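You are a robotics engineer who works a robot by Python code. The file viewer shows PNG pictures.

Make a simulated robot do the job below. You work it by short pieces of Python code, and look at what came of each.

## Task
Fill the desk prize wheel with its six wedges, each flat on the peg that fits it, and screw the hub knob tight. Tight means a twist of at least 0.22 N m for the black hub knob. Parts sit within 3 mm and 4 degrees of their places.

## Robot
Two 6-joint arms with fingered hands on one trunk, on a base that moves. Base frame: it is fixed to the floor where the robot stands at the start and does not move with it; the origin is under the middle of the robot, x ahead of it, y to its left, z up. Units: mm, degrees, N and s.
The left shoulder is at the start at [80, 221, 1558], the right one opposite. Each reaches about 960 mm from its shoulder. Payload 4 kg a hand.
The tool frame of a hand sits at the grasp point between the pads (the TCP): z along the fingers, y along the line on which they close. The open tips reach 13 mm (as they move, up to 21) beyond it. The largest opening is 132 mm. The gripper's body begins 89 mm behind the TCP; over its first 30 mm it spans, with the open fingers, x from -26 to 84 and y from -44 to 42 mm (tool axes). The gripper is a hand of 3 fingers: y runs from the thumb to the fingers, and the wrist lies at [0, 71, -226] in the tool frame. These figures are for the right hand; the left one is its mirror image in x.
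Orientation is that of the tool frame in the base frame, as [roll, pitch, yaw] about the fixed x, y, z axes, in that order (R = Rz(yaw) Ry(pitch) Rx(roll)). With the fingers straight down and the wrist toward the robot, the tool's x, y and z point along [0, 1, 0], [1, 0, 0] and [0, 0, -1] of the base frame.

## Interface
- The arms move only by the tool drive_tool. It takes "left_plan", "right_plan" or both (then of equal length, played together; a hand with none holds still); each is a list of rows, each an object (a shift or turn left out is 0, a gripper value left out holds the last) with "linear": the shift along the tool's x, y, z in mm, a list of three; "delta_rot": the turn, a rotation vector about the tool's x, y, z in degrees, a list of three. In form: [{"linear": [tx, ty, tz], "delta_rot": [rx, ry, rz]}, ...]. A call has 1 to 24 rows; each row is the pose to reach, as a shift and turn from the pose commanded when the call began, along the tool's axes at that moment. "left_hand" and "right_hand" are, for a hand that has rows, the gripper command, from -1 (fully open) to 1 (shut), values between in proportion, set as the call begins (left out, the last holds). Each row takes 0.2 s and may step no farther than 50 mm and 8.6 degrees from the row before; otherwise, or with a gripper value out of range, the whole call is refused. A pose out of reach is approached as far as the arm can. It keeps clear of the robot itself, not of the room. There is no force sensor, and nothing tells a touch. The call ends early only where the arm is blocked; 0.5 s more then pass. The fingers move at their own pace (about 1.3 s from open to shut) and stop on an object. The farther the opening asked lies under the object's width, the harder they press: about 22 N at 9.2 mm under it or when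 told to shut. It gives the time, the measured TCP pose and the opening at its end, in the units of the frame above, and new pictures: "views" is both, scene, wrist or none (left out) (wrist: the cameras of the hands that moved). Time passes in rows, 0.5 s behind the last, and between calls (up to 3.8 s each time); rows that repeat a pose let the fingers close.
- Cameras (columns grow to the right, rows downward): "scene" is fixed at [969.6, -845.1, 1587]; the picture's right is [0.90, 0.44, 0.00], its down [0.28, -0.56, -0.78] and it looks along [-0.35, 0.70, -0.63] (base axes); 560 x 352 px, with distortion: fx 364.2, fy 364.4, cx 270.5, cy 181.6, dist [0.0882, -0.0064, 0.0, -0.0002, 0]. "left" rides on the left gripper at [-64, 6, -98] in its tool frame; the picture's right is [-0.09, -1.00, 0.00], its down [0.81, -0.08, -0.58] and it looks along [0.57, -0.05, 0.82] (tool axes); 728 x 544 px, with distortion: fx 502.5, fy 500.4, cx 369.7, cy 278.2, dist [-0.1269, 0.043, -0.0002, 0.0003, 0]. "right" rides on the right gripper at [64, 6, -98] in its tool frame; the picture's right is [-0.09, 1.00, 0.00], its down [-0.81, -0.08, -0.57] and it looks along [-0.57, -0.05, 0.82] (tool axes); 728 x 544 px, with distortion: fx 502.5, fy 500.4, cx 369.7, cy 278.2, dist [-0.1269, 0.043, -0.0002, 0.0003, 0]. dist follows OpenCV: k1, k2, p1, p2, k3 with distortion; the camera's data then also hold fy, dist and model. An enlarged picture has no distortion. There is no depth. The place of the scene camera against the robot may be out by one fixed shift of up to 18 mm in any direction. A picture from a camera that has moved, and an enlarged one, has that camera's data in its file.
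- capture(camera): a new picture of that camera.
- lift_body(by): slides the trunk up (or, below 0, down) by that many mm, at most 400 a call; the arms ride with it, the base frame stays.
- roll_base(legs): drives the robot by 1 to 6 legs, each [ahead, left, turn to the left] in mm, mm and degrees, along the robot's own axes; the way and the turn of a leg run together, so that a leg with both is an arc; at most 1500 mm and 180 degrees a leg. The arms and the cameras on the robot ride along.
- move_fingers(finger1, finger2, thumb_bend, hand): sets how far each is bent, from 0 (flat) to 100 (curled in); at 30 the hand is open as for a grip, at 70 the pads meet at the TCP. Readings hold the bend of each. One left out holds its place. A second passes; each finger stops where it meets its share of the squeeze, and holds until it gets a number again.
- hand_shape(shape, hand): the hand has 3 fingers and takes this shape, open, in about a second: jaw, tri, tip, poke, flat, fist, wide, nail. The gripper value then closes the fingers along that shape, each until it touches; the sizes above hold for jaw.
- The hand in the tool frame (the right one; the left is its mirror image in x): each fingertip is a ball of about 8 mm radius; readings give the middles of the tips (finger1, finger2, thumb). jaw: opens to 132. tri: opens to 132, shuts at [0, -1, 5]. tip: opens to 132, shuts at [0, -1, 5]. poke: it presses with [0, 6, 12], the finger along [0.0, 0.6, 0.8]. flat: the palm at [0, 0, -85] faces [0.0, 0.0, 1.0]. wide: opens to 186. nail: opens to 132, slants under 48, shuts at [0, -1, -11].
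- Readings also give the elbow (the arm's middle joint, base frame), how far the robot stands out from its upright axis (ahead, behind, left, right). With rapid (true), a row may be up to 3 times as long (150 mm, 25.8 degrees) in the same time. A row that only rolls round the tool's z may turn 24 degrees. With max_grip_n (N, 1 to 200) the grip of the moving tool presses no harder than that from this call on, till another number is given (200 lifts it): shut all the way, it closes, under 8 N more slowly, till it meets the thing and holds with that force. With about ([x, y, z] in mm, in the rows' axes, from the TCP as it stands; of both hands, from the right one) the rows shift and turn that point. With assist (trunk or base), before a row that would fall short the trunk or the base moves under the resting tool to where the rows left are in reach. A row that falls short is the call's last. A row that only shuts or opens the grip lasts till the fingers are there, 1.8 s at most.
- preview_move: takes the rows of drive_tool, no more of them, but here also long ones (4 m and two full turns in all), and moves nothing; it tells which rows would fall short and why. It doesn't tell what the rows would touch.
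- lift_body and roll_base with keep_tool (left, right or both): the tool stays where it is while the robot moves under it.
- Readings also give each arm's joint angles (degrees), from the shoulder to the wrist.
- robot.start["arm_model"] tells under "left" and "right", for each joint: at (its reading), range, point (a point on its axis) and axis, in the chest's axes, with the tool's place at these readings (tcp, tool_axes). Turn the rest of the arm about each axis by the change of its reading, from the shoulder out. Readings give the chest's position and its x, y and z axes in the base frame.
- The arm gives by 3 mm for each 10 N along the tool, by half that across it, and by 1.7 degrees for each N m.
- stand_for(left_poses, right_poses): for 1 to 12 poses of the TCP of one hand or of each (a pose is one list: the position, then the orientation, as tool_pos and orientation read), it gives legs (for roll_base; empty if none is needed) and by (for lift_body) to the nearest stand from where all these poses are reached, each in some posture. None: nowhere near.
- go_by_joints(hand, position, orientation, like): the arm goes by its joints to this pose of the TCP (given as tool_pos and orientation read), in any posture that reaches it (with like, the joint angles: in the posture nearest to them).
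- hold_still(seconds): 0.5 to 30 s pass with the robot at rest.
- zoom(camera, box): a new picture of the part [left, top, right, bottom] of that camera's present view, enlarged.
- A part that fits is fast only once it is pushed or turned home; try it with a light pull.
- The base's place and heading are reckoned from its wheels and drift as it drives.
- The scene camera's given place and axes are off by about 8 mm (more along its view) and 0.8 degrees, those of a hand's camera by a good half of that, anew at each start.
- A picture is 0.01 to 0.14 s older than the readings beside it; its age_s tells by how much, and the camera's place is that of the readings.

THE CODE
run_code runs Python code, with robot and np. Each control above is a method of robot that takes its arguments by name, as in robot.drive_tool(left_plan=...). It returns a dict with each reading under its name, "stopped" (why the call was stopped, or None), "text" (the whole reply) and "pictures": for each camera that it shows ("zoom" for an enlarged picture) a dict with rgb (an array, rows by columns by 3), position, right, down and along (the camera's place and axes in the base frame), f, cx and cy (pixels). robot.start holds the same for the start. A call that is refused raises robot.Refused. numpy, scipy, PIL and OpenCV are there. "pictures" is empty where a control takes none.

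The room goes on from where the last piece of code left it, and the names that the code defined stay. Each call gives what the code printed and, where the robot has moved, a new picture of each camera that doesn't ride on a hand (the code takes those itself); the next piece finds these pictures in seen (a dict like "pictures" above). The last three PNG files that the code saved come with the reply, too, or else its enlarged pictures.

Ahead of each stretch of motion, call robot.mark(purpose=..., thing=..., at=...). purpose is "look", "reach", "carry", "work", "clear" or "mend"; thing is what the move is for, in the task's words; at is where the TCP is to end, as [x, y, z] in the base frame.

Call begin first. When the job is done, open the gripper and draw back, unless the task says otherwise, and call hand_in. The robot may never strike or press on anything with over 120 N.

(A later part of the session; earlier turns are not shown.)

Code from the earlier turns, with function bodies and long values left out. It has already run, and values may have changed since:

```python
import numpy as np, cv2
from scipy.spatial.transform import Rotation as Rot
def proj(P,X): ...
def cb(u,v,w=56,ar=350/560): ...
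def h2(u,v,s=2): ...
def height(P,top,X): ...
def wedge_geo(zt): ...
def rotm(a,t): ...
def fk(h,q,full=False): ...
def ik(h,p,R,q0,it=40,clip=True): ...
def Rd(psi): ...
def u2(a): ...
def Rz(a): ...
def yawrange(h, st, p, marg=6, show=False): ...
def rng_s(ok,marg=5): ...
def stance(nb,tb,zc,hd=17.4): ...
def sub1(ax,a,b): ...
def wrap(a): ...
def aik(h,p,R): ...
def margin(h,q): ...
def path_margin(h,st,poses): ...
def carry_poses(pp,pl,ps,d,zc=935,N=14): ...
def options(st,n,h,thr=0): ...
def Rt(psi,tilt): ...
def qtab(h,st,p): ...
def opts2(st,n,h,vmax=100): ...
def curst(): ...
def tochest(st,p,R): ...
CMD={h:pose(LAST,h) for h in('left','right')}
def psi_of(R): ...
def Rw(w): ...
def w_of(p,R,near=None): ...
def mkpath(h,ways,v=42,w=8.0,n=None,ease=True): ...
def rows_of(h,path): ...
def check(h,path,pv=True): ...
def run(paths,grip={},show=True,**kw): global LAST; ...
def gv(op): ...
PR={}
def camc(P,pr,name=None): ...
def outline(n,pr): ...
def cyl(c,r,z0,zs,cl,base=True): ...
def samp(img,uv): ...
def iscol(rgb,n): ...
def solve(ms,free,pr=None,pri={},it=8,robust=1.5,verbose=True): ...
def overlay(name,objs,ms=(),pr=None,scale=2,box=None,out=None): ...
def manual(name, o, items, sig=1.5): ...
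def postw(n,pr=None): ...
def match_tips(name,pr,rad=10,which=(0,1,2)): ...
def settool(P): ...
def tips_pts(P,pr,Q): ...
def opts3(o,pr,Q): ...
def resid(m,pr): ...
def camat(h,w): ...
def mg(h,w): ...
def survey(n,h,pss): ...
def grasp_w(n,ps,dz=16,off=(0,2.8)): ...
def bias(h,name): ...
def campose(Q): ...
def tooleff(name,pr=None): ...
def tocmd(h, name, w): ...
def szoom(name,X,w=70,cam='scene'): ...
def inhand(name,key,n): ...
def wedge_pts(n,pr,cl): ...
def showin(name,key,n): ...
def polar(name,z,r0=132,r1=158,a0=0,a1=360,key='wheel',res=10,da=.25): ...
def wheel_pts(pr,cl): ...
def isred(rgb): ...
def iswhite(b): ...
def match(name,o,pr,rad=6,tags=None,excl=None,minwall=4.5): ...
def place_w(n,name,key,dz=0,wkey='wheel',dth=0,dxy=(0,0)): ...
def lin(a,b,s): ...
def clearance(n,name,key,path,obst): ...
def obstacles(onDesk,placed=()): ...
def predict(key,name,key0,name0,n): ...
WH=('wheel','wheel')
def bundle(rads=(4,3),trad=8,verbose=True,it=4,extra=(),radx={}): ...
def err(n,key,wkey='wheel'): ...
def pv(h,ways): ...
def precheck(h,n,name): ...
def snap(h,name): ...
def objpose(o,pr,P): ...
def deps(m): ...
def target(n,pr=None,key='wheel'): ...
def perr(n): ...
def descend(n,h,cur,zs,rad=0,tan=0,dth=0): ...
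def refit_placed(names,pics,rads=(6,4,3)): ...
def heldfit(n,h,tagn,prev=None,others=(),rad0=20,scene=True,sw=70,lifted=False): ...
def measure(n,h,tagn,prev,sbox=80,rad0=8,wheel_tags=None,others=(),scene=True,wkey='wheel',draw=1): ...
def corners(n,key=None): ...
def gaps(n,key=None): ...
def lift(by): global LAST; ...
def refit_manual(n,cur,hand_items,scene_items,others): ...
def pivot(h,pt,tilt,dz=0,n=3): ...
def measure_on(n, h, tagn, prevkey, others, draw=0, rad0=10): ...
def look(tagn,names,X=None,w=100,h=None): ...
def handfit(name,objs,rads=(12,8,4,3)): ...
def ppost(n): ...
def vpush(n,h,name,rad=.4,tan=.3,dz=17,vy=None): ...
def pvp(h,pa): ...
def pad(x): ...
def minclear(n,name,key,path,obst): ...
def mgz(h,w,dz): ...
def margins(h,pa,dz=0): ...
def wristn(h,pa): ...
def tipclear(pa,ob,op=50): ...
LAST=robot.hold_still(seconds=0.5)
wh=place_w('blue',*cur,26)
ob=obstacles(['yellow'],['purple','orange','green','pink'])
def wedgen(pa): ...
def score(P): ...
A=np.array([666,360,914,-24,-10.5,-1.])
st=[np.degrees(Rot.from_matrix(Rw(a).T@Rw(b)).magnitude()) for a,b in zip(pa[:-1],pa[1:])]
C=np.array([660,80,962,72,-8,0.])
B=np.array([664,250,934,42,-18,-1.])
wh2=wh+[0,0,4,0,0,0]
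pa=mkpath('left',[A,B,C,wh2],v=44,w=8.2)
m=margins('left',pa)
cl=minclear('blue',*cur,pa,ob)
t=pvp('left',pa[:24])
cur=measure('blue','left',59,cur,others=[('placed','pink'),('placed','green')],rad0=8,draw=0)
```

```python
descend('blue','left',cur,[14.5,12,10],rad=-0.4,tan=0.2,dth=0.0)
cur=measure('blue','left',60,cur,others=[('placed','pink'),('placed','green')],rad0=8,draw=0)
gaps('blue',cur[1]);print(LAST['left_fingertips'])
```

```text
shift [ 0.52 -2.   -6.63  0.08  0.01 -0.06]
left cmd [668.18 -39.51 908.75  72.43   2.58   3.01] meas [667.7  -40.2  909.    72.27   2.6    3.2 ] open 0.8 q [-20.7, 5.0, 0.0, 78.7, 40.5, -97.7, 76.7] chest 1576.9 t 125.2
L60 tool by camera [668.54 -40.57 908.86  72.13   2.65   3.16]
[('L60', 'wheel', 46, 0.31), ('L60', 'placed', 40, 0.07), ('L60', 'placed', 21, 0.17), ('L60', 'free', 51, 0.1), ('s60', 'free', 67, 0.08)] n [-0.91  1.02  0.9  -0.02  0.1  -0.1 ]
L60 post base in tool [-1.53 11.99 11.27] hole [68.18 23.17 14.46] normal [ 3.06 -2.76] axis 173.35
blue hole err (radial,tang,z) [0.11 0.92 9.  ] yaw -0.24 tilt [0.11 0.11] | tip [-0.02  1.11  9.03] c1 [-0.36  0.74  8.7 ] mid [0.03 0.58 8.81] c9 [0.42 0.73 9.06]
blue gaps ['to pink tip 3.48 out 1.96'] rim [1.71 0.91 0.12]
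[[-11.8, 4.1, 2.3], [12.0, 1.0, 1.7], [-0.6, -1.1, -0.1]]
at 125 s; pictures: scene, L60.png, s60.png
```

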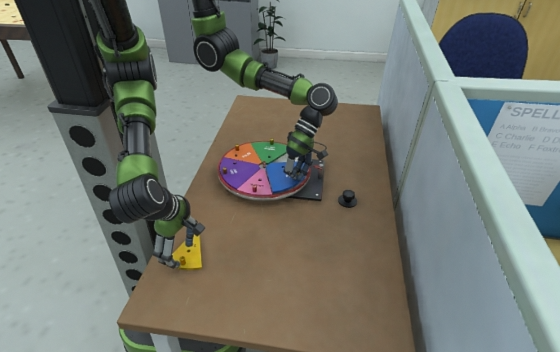

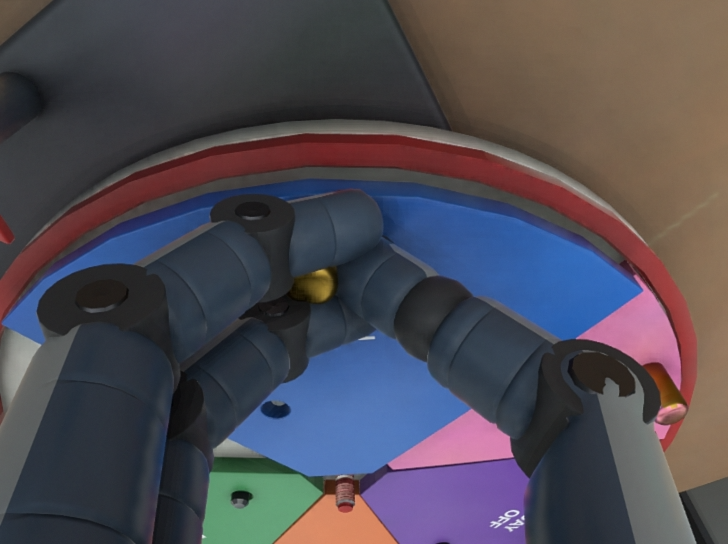

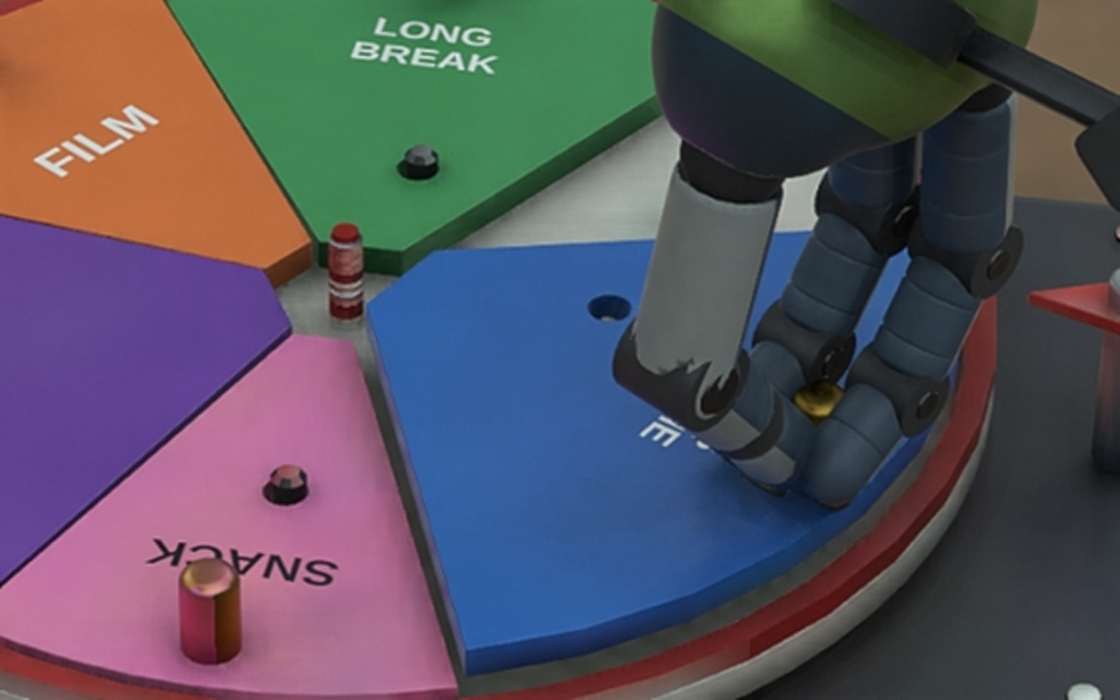

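```python
descend('blue','left',cur,[7.5,4.5,1.5,-0.7],rad=-0.55,tan=0.1,dth=0.0)
cur=measure('blue','left',61,cur,others=[('placed','pink'),('placed','green')],rad0=8,draw=1)
gaps('blue',cur[1]);print(LAST['left_fingertips'])
```

```text
shift [-0.64 -0.41 -9.52  0.23  0.1  -0.12]
left cmd [667.54 -39.92 899.23  72.66   2.68   2.88] meas [667.7  -40.2  901.9   72.67   2.7    3.1 ] open 0.8 q [-20.7, 5.1, 0.0, 77.0, 40.5, -96.1, 76.1] chest 1576.9 t 126.4
L61 tool by camera [667.32 -41.55 899.62  72.66   2.81   3.19]
[('L61', 'wheel', 43, 0.4), ('L61', 'placed', 41, 0.15), ('L61', 'placed', 20, 0.1), ('L61', 'free', 28, 0.22), ('s61', 'free', 52, 0.27)] n [-0.71  1.47  0.72  0.12 -0.03 -0.14]
L61 post base in tool [-2.32 10.32 10.22] hole [67.15 22.82 13.66] normal [ 3.44 -3.41] axis 174.45
blue hole err (radial,tang,z) [-0.15 -1.22  0.65] yaw -0.82 tilt [ 0.69 -0.43] | tip [-0.59 -0.58 -0.07] c1 [-1.77 -1.84 -0.38] mid [-0.43 -2.38  1.02] c9 [ 0.92 -1.87  1.88]
blue gaps ['to pink tip 1.95 out -0.80'] rim [0.99 1.28 1.39]
[[-11.8, 4.1, 2.3], [12.0, 1.0, 1.7], [-0.6, -1.1, -0.1]]
at 126 s; pictures: scene, L61.png, s61.png, ov_L61.png
```

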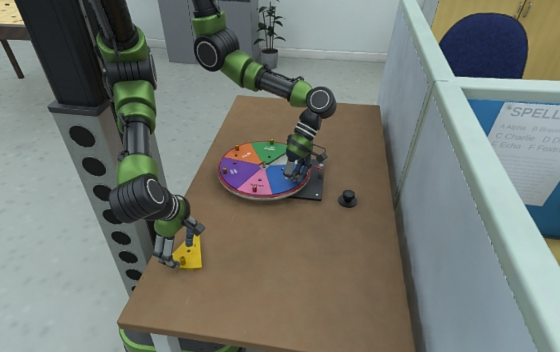

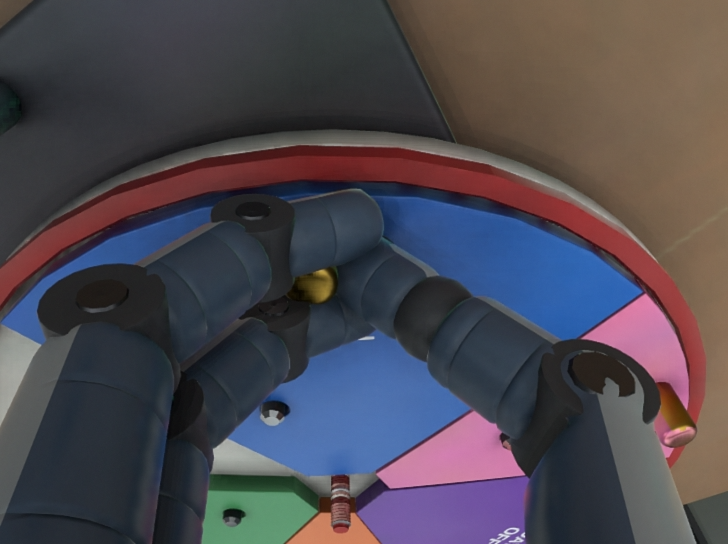

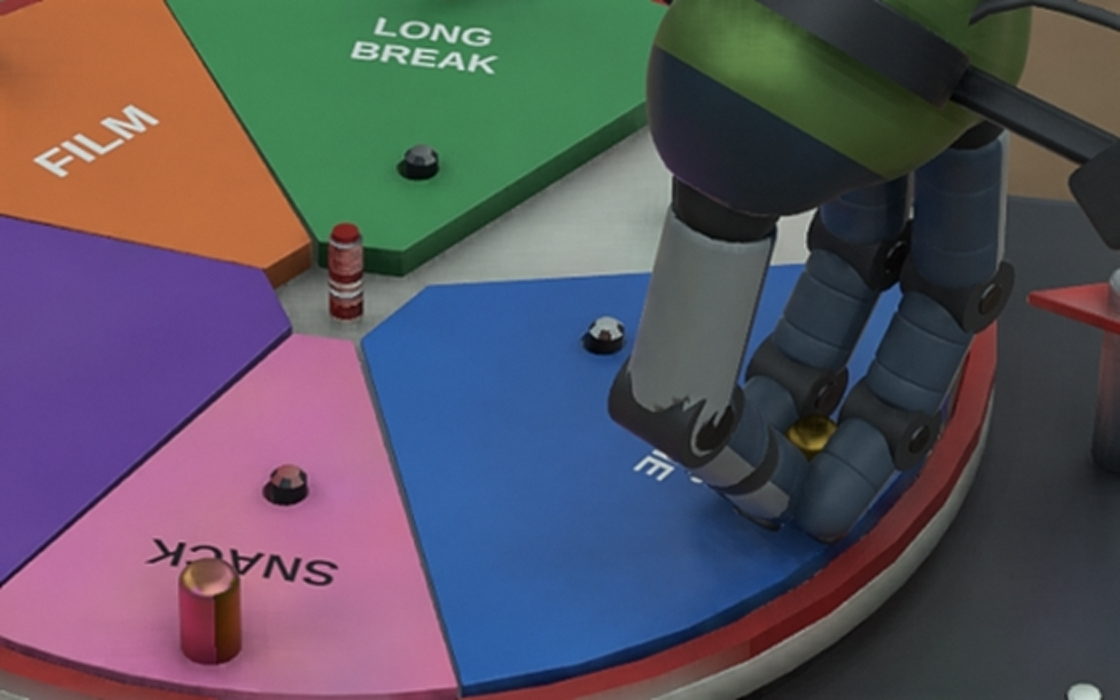

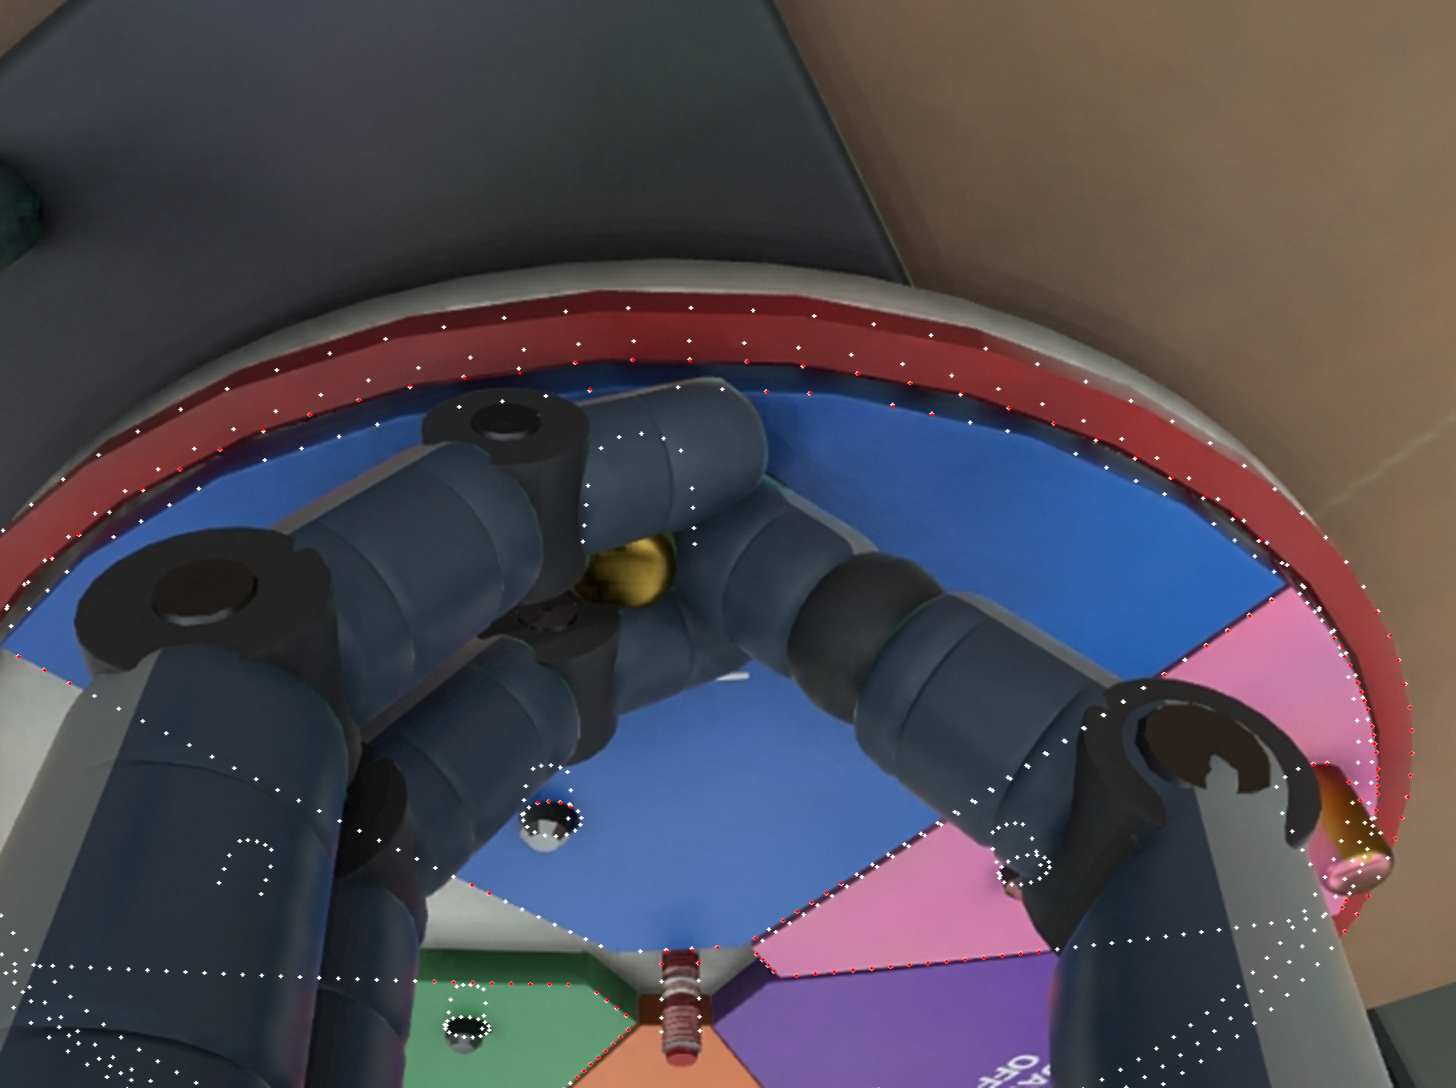

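```python
w0=w_of(*CMD['left'],near=70)
robot.mark(purpose='clear',thing='blue wedge',at=list(w0[:3]+[0,0,5.5]))
run({'left':[w0+[0,0,z,0,-2.68*s,-2.88*s] for z,s in ((1.5,0),(3.5,.1),(5,.5),(5.7,1))]},grip={'left':gv(50)})
print(LAST['left_fingertips'])
c,th=target('blue');PR['p_blue']=np.r_[c[:2],th+1]
look(62,['blue','pink'],X=c+np.r_[50*u2(349),10],w=90,h='left')
gaps('blue')
ms=handfit('L62',[WH,('placed','blue'),('placed','pink'),('placed','green')]);overlay('L62',[WH,('placed','blue'),('placed','pink')],ms);overlay('s62',[('placed','blue'),('placed','pink')],[])
```

```text
left cmd [667.54 -39.92 904.93  72.66   0.     0.  ] meas [666.5 -38.8 906.   72.6   0.1   0.3] open 52.5 q [-21.6, 2.6, 0.0, 81.5, 38.8, -94.3, 75.9] chest 1576.9 t 127.7
[[-12.3, 35.1, 5.1], [12.0, 34.9, 5.6], [0.1, -34.2, 4.2]]
L62 tool by camera [668.57 -40.83 904.55  72.76   0.17   0.21]
[('s62', 31)] blue hole err (radial,tang,z) [-0.28  0.78  0.  ] yaw 2.11 tilt [0. 0.] | tip [ 0.92 -0.82  0.  ] c1 [3.86 2.5  0.  ] mid [0.37 3.78 0.  ] c9 [-3.07  2.38  0.  ]
[('s62', 94)] pink hole err (radial,tang,z) [ 0.55 -0.62  0.  ] yaw 0.49 tilt [0. 0.] | tip [ 0.64 -1.1   0.  ] c1 [ 1.03 -0.14  0.  ] mid [ 0.58 -0.06  0.  ] c9 [ 0.13 -0.15  0.  ]
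blue gaps ['to pink tip 2.65 out 6.06'] rim [-0.32  0.5   1.55]
[('wheel', 31, 0.58), ('blue', 65, 0.15), ('pink', 59, 0.14), ('green', 30, 0.06)] n [-0.64  2.42  1.31 -0.01 -0.1   0.08]
at 128 s; pictures: scene, L62.png, ov_L62.png, ov_s62.png
```

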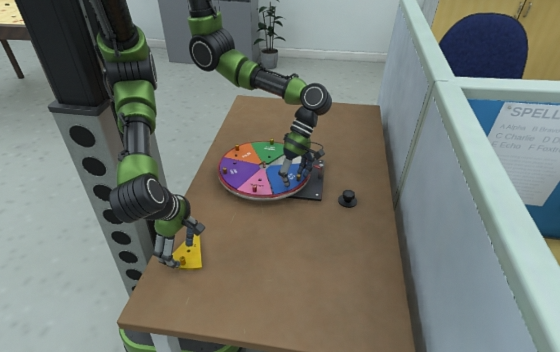

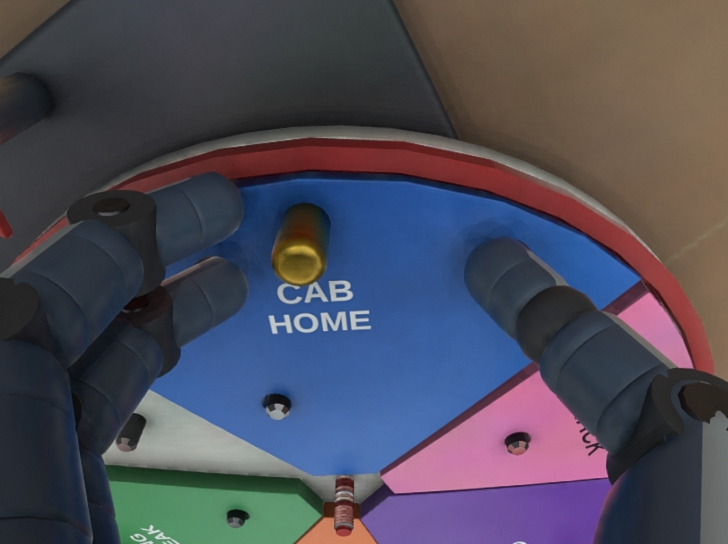

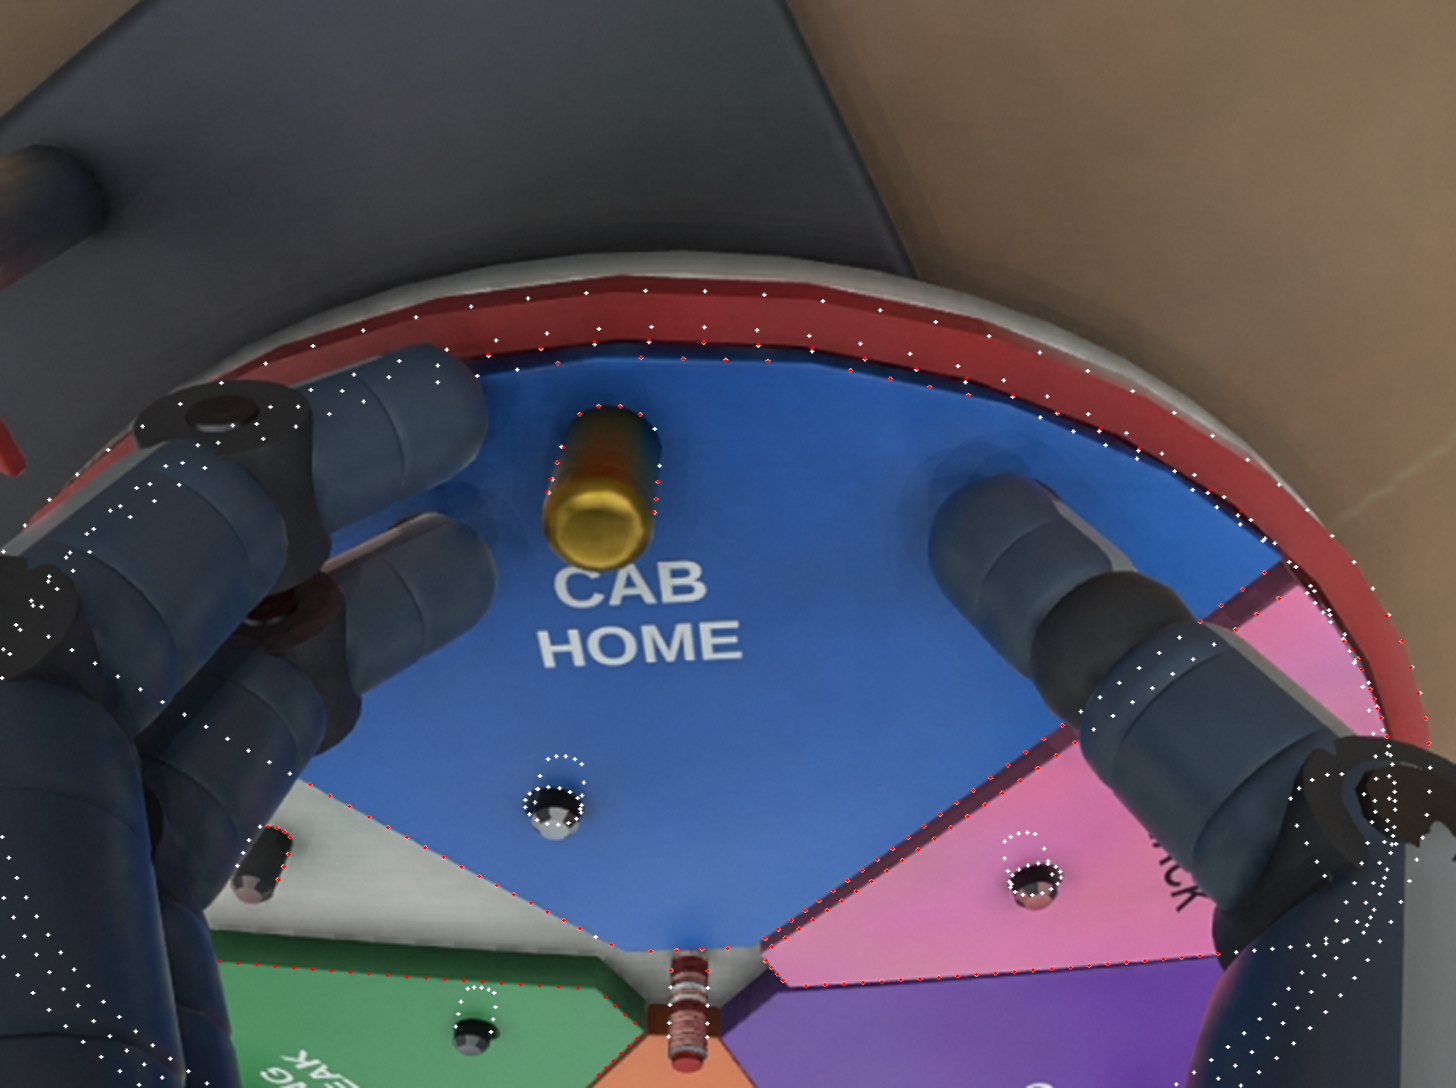

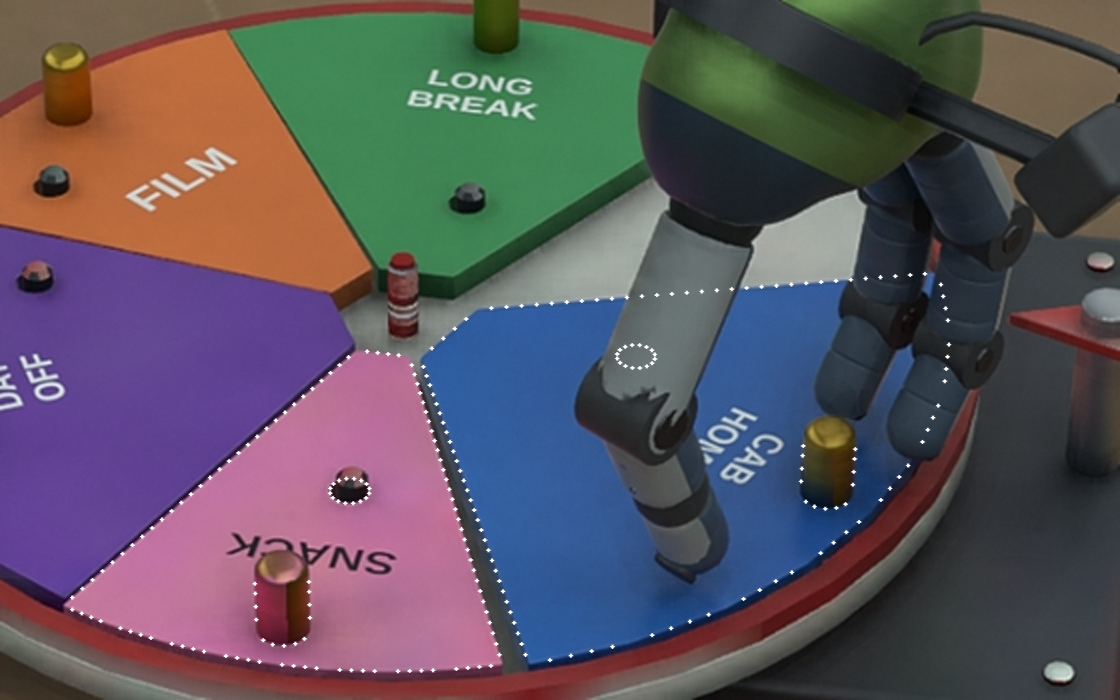

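```python
pa=vpush('blue','left','L62',rad=0.0,tan=0.1,dz=17)
w0=w_of(*CMD['left'],near=70);print(w0);[print(x) for x in pa]
robot.mark(purpose='mend',thing='blue wedge',at=list(pa[-1][:3]))
run({'left':[lin(w0,pa[0],.6)]+pa})
look(63,['blue','pink'],X=c+np.r_[50*u2(349),10],w=90,h='left')
gaps('blue')
```

```text
[667.54 -39.92 904.93  72.66   0.     0.  ]
[666.26 -51.59 905.12  72.66  -0.13  -0.21]
[665.42 -54.26 905.12  72.66  -0.13  -0.21]
[665.03 -55.49 905.12  72.66  -0.13  -0.21]
[664.84 -56.1  905.12  72.66  -0.13  -0.21]
left cmd [664.84 -56.1  905.12  72.66  -0.13  -0.21] meas [664.  -55.7 905.9  72.7  -0.3  -0. ] open 50.8 q [-24.2, 2.2, 0.0, 82.1, 38.9, -92.5, 77.8] chest 1576.9 t 129.0
L63 tool by camera [665.58 -56.57 904.26  72.58  -0.25  -0.01]
[('s63', 37)] blue hole err (radial,tang,z) [ 0.47 -0.67  0.  ] yaw -0.69 tilt [0. 0.] | tip [ 0.09 -0.14  0.  ] c1 [-0.89 -1.2   0.  ] mid [ 0.24 -1.65  0.  ] c9 [ 1.37 -1.22  0.  ]
[('s63', 94)] pink hole err (radial,tang,z) [ 0.57 -0.65  0.  ] yaw 0.33 tilt [0. 0.] | tip [ 0.63 -0.98  0.  ] c1 [ 0.9  -0.33  0.  ] mid [ 0.59 -0.27  0.  ] c9 [ 0.28 -0.33  0.  ]
blue gaps ['to pink tip 2.51 out 0.36'] rim [0.77 0.68 0.71]
at 129 s; pictures: scene, s63.png, L63.png
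```

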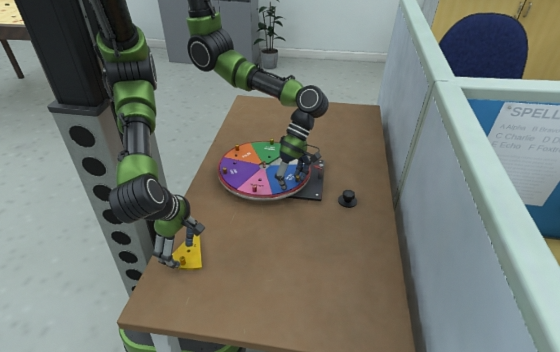

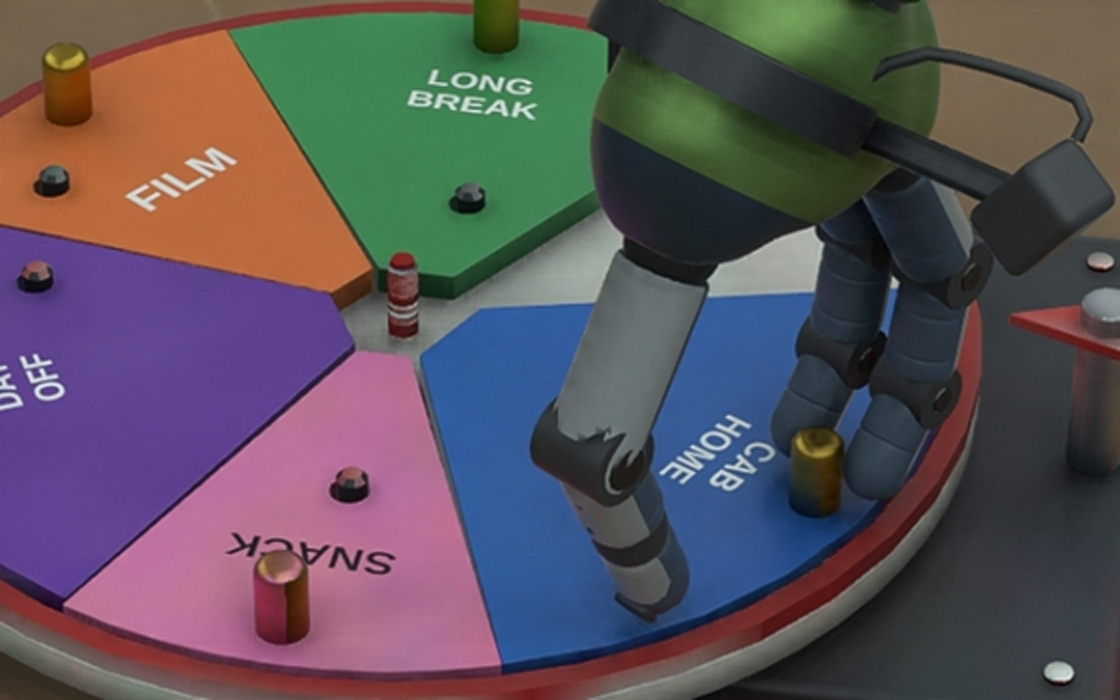

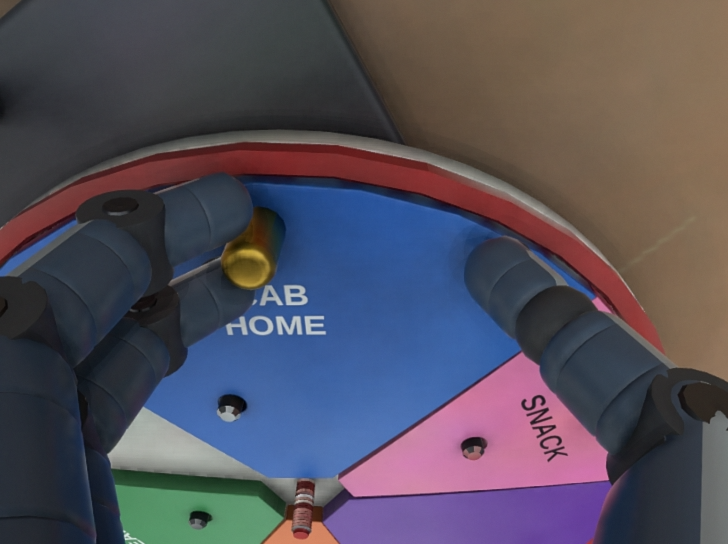

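```python
n='yellow';h='right';d=PR['d_'+n];c,th=target(n);pl=c+np.r_[PR['geo'][4]*u2(th),0]
for dz in (0,-12,-24,-40,-60):
    print('dz',dz,'pick',*mgz(h,grasp_w(n,-90,15),dz))
    for p2 in (24,34,44):
        print('   place',p2,*mgz(h,np.r_[pl[:2]-10*u2(p2),pl[2]+12,p2],dz),'hover',*mgz(h,np.r_[pl[:2]-10*u2(p2),pl[2]+40,p2],dz))
wc=PR['wheel']
for dz in (0,-24,-60):
    print('hub dz',dz,[(ps,mgz(h,np.r_[wc[:2],912,ps],dz)[0]) for ps in range(-180,180,15)])
    print('  q6',[(ps,None if mgz(h,np.r_[wc[:2],912,ps],dz)[1] is None else int(mgz(h,np.r_[wc[:2],912,ps],dz)[1][5])) for ps in range(-180,180,30)])
    print('knob dz',dz,[(ps,mgz(h,np.r_[826,-12,876,ps],dz)[0]) for ps in range(-180,180,15)])
    print('left hub dz',dz,[(ps,mgz('left',np.r_[wc[:2],912,ps],dz)[0]) for ps in range(-180,180,15)])
print(LAST["left joints allow a turn about the tool's z of"])
```

```text
dz 0 pick 11.5 [  66.  -31.  104.   26. -103.   41.]
   place 24 15.3 [ -45.   35.   32.   24. -100.   36.] hover 7.8 [ -45.   31.   44.   25. -107.   39.]
   place 34 14.3 [ -46.   38.   28.   19. -101.   27.] hover 5.6 [ -46.   33.   42.   20. -109.   30.]
   place 44 14.3 [ -47.   40.   23.   13. -101.   19.] hover 4.0 [ -47.   34.   39.   14. -111.   21.]
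dz -12 pick 9.9 [  66.  -32.  106.   26. -105.   41.]
   place 24 11.8 [ -45.   33.   38.   24. -103.   37.] hover 5.3 [ -45.   30.   48.   25. -110.   41.]
   place 34 10.0 [ -46.   35.   35.   19. -105.   29.] hover 2.8 [ -46.   31.   46.   20. -112.   31.]
   place 44 8.9 [ -47.   37.   32.   14. -106.   20.] hover 1.0 [ -47.   33.   44.   14. -114.   22.]
dz -24 pick 8.3 [  66.  -32.  109.   26. -107.   42.]
   place 24 8.8 [ -45.   31.   43.   25. -106.   39.] hover 2.9 [ -45.   29.   52.   26. -112.   42.]
   place 34 6.6 [ -46.   33.   40.   20. -108.   30.] hover 0.2 [ -46.   30.   50.   21. -115.   32.]
   place 44 5.1 [ -47.   35.   38.   14. -110.   21.] hover -1.8 [ -47.   32.   48.   15. -117.   23.]
dz -40 pick 6.2 [  66.  -33.  112.   27. -109.   43.]
   place 24 5.3 [ -45.   30.   48.   25. -110.   41.] hover -0.1 [ -45.   28.   56.   26. -115.   43.]
   place 34 2.8 [ -46.   31.   46.   20. -112.   31.] hover -3.0 [ -46.   30.   54.   21. -118.   34.]
   place 44 1.0 [ -47.   33.   44.   14. -114.   22.] hover -5.1 [ -47.   31.   52.   15. -120.   24.]
dz -60 pick 3.5 [  66.  -34.  116.   27. -112.   45.]
   place 24 1.4 [ -45.   29.   54.   26. -114.   43.] hover -3.5 [ -45.   28.   61.   27. -119.   45.]
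   place 34 -1.4 [ -46.   30.   52.   21. -116.   33.] hover -6.6 [ -46.   29.   59.   22. -122.   35.]
   place 44 -3.5 [ -47.   31.   50.   15. -118.   23.] hover -9.0 [ -47.   30.   57.   16. -124.   25.]
hub dz 0 [(-180, 33.0), (-165, 42.8), (-150, 44.5), (-135, 34.4), (-120, 12.4), (-105, -3.1), (-90, 21.2), (-75, 41.6), (-60, 49.0), (-45, 39.1), (-30, 29.3), (-15, 20.2), (0, 12.1), (15, 5.1), (30, -0.5), (45, -4.6), (60, -7.0), (75, -7.6), (90, -6.3), (105, -3.3), (120, 1.5), (135, 7.6), (150, 15.1), (165, 23.6)]
  q6 [(-180, -93), (-150, -120), (-120, -160), (-90, 151), (-60, 114), (-30, 88), (0, 65), (30, 40), (60, 12), (90, -18), (120, -45), (150, -70)]
knob dz 0 [(-180, 50.1), (-165, 39.3), (-150, 14.8), (-135, -2.1), (-120, 25.4), (-105, 47.8), (-90, 48.1), (-75, 41.8), (-60, 32.8), (-45, None), (-30, None), (-15, None), (0, None), (15, None), (30, None), (45, None), (60, None), (75, None), (90, None), (105, None), (120, None), (135, 24.9), (150, 36.9), (165, 44.6)]
left hub dz 0 [(-180, 18.0), (-165, 38.8), (-150, 40.0), (-135, 40.9), (-120, 30.2), (-105, 20.5), (-90, 11.8), (-75, 4.3), (-60, -1.9), (-45, -6.6), (-30, -9.6), (-15, -10.8), (0, -10.1), (15, -7.5), (30, -3.2), (45, 2.6), (60, 9.7), (75, 18.1), (90, 27.6), (105, 38.0), (120, 40.4), (135, 39.1), (150, 25.0), (165, -3.9)]
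hub dz -24 [(-180, 29.8), (-165, 39.7), (-150, 44.5), (-135, 32.4), (-120, 11.2), (-105, -3.4), (-90, 19.7), (-75, 39.4), (-60, 45.7), (-45, 35.9), (-30, 26.2), (-15, 17.0), (0, 8.7), (15, 1.5), (30, -4.4), (45, -8.8), (60, -11.4), (75, -12.0), (90, -10.6), (105, -7.3), (120, -2.3), (135, 4.1), (150, 11.8), (165, 20.4)]
  q6 [(-180, -95), (-150, -122), (-120, -161), (-90, 152), (-60, 117), (-30, 91), (0, 68), (30, 42), (60, 13), (90, -19), (120, -47), (150, -72)]
knob dz -24 [(-180, 54.8), (-165, 35.9), (-150, 12.8), (-135, -2.6), (-120, 22.7), (-105, 44.1), (-90, 55.5), (-75, 48.7), (-60, 40.8), (-45, 34.3), (-30, 19.5), (-15, None), (0, None), (15, None), (30, None), (45, None), (60, None), (75, None), (90, None), (105, None), (120, 27.0), (135, 36.7), (150, 43.9), (165, 52.2)]
left hub dz -24 [(-180, 16.5), (-165, 34.2), (-150, 35.5), (-135, 37.1), (-120, 27.3), (-105, 17.5), (-90, 8.6), (-75, 1.0), (-60, -5.4), (-45, -10.4), (-30, -13.6), (-15, -14.8), (0, -14.1), (15, -11.4), (30, -6.9), (45, -0.8), (60, 6.5), (75, 15.0), (90, 24.6), (105, 35.1), (120, 35.9), (135, 34.5), (150, 23.2), (165, -4.2)]
hub dz -60 [(-180, 25.2), (-165, 34.9), (-150, 43.5), (-135, 29.6), (-120, 9.7), (-105, -3.8), (-90, 17.6), (-75, 36.2), (-60, 40.8), (-45, 31.2), (-30, 21.6), (-15, 12.4), (0, 3.9), (15, -3.7), (30, -9.9), (45, -14.7), (60, -17.5), (75, -18.2), (90, -16.7), (105, -13.1), (120, -7.7), (135, -0.9), (150, 7.0), (165, 15.8)]
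  q6 [(-180, -99), (-150, -126), (-120, -162), (-90, 154), (-60, 120), (-30, 95), (0, 72), (30, 46), (60, 14), (90, -20), (120, -51), (150, -76)]
knob dz -60 [(-180, 50.1), (-165, 32.0), (-150, 10.7), (-135, -3.2), (-120, 19.8), (-105, 39.7), (-90, 51.6), (-75, 43.0), (-60, 34.6), (-45, 27.1), (-30, 21.0), (-15, 17.1), (0, 17.2), (15, None), (30, None), (45, None), (60, None), (75, None), (90, 16.3), (105, 18.4), (120, 23.3), (135, 30.0), (150, 38.0), (165, 46.5)]
left hub dz -60 [(-180, 14.6), (-165, 27.7), (-150, 29.0), (-135, 30.7), (-120, 22.8), (-105, 12.9), (-90, 3.9), (-75, -4.0), (-60, -10.7), (-45, -16.0), (-30, -19.4), (-15, -20.8), (0, -20.0), (15, -17.1), (30, -12.2), (45, -5.9), (60, 1.7), (75, 10.4), (90, 20.1), (105, 30.5), (120, 29.4), (135, 28.0), (150, 20.9), (165, -4.5)]
[50.0, -80.0]
at 129 s; pictures: none, as the robot has not moved
```

```python
precheck('right','yellow','R64')
w0=w_of(*CMD['left'],near=70)
s1=w0+np.r_[4.5*u2(72),2,0,0,0];s2=w0+np.r_[-4,14,34,2,-1,0];park=np.array([545,340,965,100,0,0.])
save=CMD['left'];CMD['left']=(s1[:3],Rw(s1));rest=mkpath('left',[s2,np.array([625,90,955,84,-3,0.]),park],v=44,w=8);CMD['left']=save
pl_=[s1]+rest
ob=obstacles(['yellow'],['purple','orange','green','pink','blue'])
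print(len(pl_),margins('left',pl_),tipclear(pl_,ob).round(),wristn('left',pl_).max());print(pvp('left',pl_))
```

```text
R64 tool by camera [ 530.87 -413.8   898.67  -89.94    0.28   -0.13]
73 post base in tool [ 2.19  0.52 40.12] n [ 1.06  0.23  0.77 -0.04  0.15 -0.01] [[12.0, 30.4, 4.6], [-12.3, 29.9, 5.7], [1.0, -31.6, 4.1]]
12 [22.  19.3 16.2 13.3 10.4  7.5  4.5  1.7 -0.8 -3.  -4.7 -5.3] [-14.   9.  46.  50.  52.  55.  57.  97.  99. 101. 102. 101.] 726.556772647631
left hand would fall short: row 9, 10, 11, 12 (row 9: joint 5 at its end (1 is at the shoulder); short by 12.0 mm and 1.0 degrees; no clear posture reaches the last pose from here; it does with the base 0.0 mm ahead and 100.0 to the left; it does with the tool turned by [15.0, 3.0, 0.0] degrees about the base axes; with assist the robot looks for a place from which the rows are in reach)
at 129 s; pictures: scene, R64.png, ov_R64.png
```

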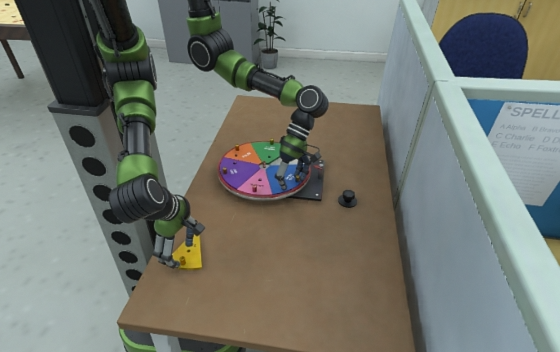

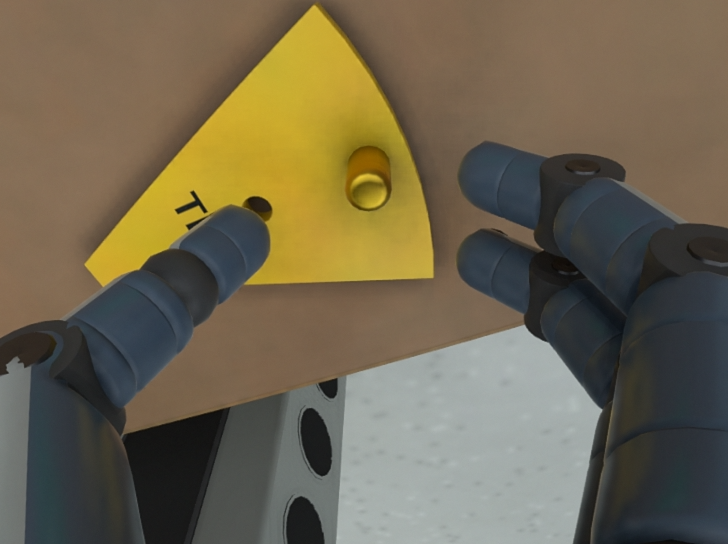

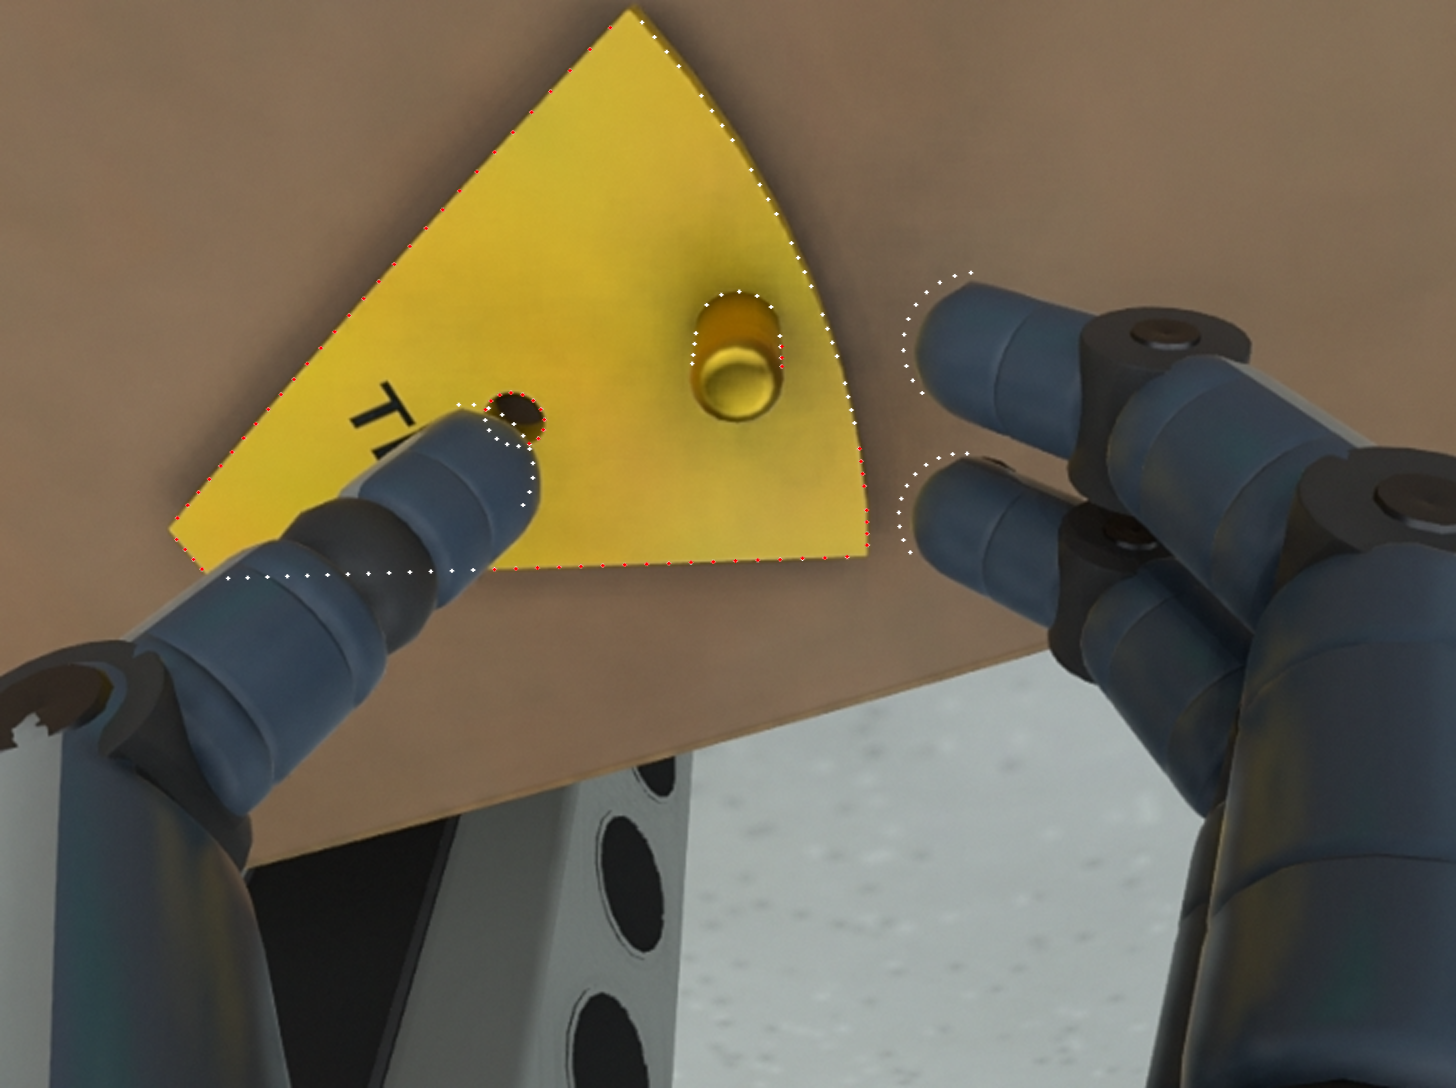

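```python
hub=np.r_[PR['wheel'][:2],898]
for pk in ([520,300,955,165,0,25],[520,300,955,170,0,35],[500,290,945,175,0,35],[540,300,950,170,0,40]):
    pk=np.array(pk,float);Q=camat('left',pk);print(pk,mgz('left',pk,0),'hub px',proj(Q,hub)[0].round(),'cam',np.round(campose(Q)[0]))
park=np.array([525,300,955,168,0,32.])
CMD['left']=(s1[:3],Rw(s1));rest=mkpath('left',[s2,np.array([615,110,952,110,-3,8.]),park],v=44,w=8.2);CMD['left']=save
pl_=[s1]+rest
print(len(pl_),margins('left',pl_),tipclear(pl_,ob).round(),wristn('left',pl_).max());print(pvp('left',pl_))
```

```text
[520. 300. 955. 165.   0.  25.] (15.3, array([  45.,    3.,   85.,   45., -100.,  115.])) hub px [466. 401.] cam [ 541.  399. 1015.]
[520. 300. 955. 170.   0.  35.] (13.5, array([  47.,    8.,   76.,   48., -101.,  120.])) hub px [435. 339.] cam [534. 409. 996.]
[500. 290. 945. 175.   0.  35.] (15.3, array([  51.,    4.,   79.,   49., -100.,  121.])) hub px [428. 348.] cam [504. 400. 986.]
[540. 300. 950. 170.   0.  40.] (14.5, array([  46.,   13.,   67.,   50., -101.,  122.])) hub px [412. 313.] cam [554. 412. 982.]
15 [22.  19.2 18.  17.6 17.1 16.6 16.1 15.5 14.9 14.4 13.9 13.7 13.7 13.9
 14.2] [-14.  10.  44.  47.  49.  50.  51.  51.  89.  89.  88.  88.  87.  86.
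  86.] 736.6357940083735
every row is in reach
at 129 s; pictures: scene
```

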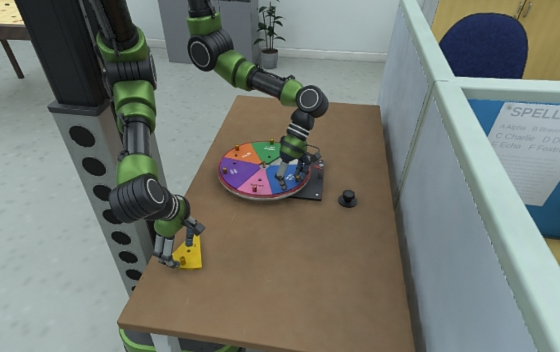

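```python
park=np.array([530,300,955,179,0,33.]);Q=camat('left',park);print(proj(Q,hub)[0].round())
CMD['left']=(s1[:3],Rw(s1));rest=mkpath('left',[s2,np.array([615,110,952,115,-3,9.]),park],v=44,w=8.3);CMD['left']=save
pl_=[s1]+rest;t=pvp('left',pl_);print(len(pl_),margins('left',pl_).min(),t)
g=tocmd('right','R64',grasp_w('yellow',-90,14.8));print(g)
wr=w_of(*CMD['right'],near=-90)
pr_=[wr]*(len(pl_)-4)+[lin(wr,g,s) for s in (.25,.6,.88,1)]
if 'every row' in t:
    robot.mark(purpose='reach',thing='yellow wedge',at=list(g[:3]))
    run({'left':pl_,'right':pr_})
    precheck('right','yellow','R65')
    look(65,['blue','pink','purple','orange','green'],h='left')
```

```text
[365. 350.]
17 17.8 every row is in reach
[ 534.16 -410.09  872.77  -90.16   -0.17    0.18]
left cmd [530. 300. 955. 179.   0.  33.] meas [529.9  300.9  955.7  179.01  -0.27  33.2 ] open 50.5 q [48.4, 4.2, 0.0, 82.1, 49.1, -95.6, 126.1] chest 1577.6 t 132.8
right cmd [ 534.16 -410.09  872.77  -90.16   -0.17    0.18] meas [ 532.7 -410.7  874.9  -90.4   -0.4    0.1] open 45.3 q [66.9, -31.7, 0.0, 104.5, 25.7, -103.3, 40.3] chest 1577.6 t 132.8
R65 tool by camera [ 533.61 -411.35  874.9   -90.35   -0.26    0.16]
53 post base in tool [-0.39  3.82 16.4 ] n [0.12 0.69 0.99 0.01 0.1  0.04] [[12.0, 30.4, 4.6], [-12.3, 29.9, 5.7], [1.0, -31.6, 4.1]]
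L65 tool by camera [530.77 298.83 956.75 179.08  -0.23  33.16]
[('s65', 59)] blue hole err (radial,tang,z) [ 0.6  -0.67  0.  ] yaw -0.86 tilt [0. 0.] | tip [ 0.13 -0.01  0.  ] c1 [-1.09 -1.33  0.  ] mid [ 0.31 -1.88  0.  ] c9 [ 1.72 -1.35  0.  ]
[('s65', 81)] pink hole err (radial,tang,z) [ 0.58 -0.63  0.  ] yaw 0.19 tilt [0. 0.] | tip [ 0.61 -0.81  0.  ] c1 [ 0.76 -0.44  0.  ] mid [ 0.59 -0.41  0.  ] c9 [ 0.42 -0.44  0.  ]
[('s65', 68)] purple hole err (radial,tang,z) [ 0.19 -1.44  0.  ] yaw 0.30 tilt [0. 0.] | tip [ 0.04 -1.8   0.  ] c1 [ 0.43 -1.3   0.  ] mid [-0.02 -1.16  0.  ] c9 [-0.46 -1.31  0.  ]
[('s65', 62)] orange hole err (radial,tang,z) [0.46 0.88 0.  ] yaw 0.44 tilt [0. 0.] | tip [0.72 0.21 0.  ] c1 [1.11 1.06 0.  ] mid [0.66 1.15 0.  ] c9 [0.21 1.05 0.  ]
[('s65', 69)] green hole err (radial,tang,z) [-0.13  0.73  0.  ] yaw 0.94 tilt [0. 0.] | tip [-0.08  0.2   0.  ] c1 [0.97 1.88 0.  ] mid [-0.26  2.22  0.  ] c9 [-1.49  1.86  0.  ]
at 133 s; pictures: scene, ov_R65.png, s65.png, L65.png
```

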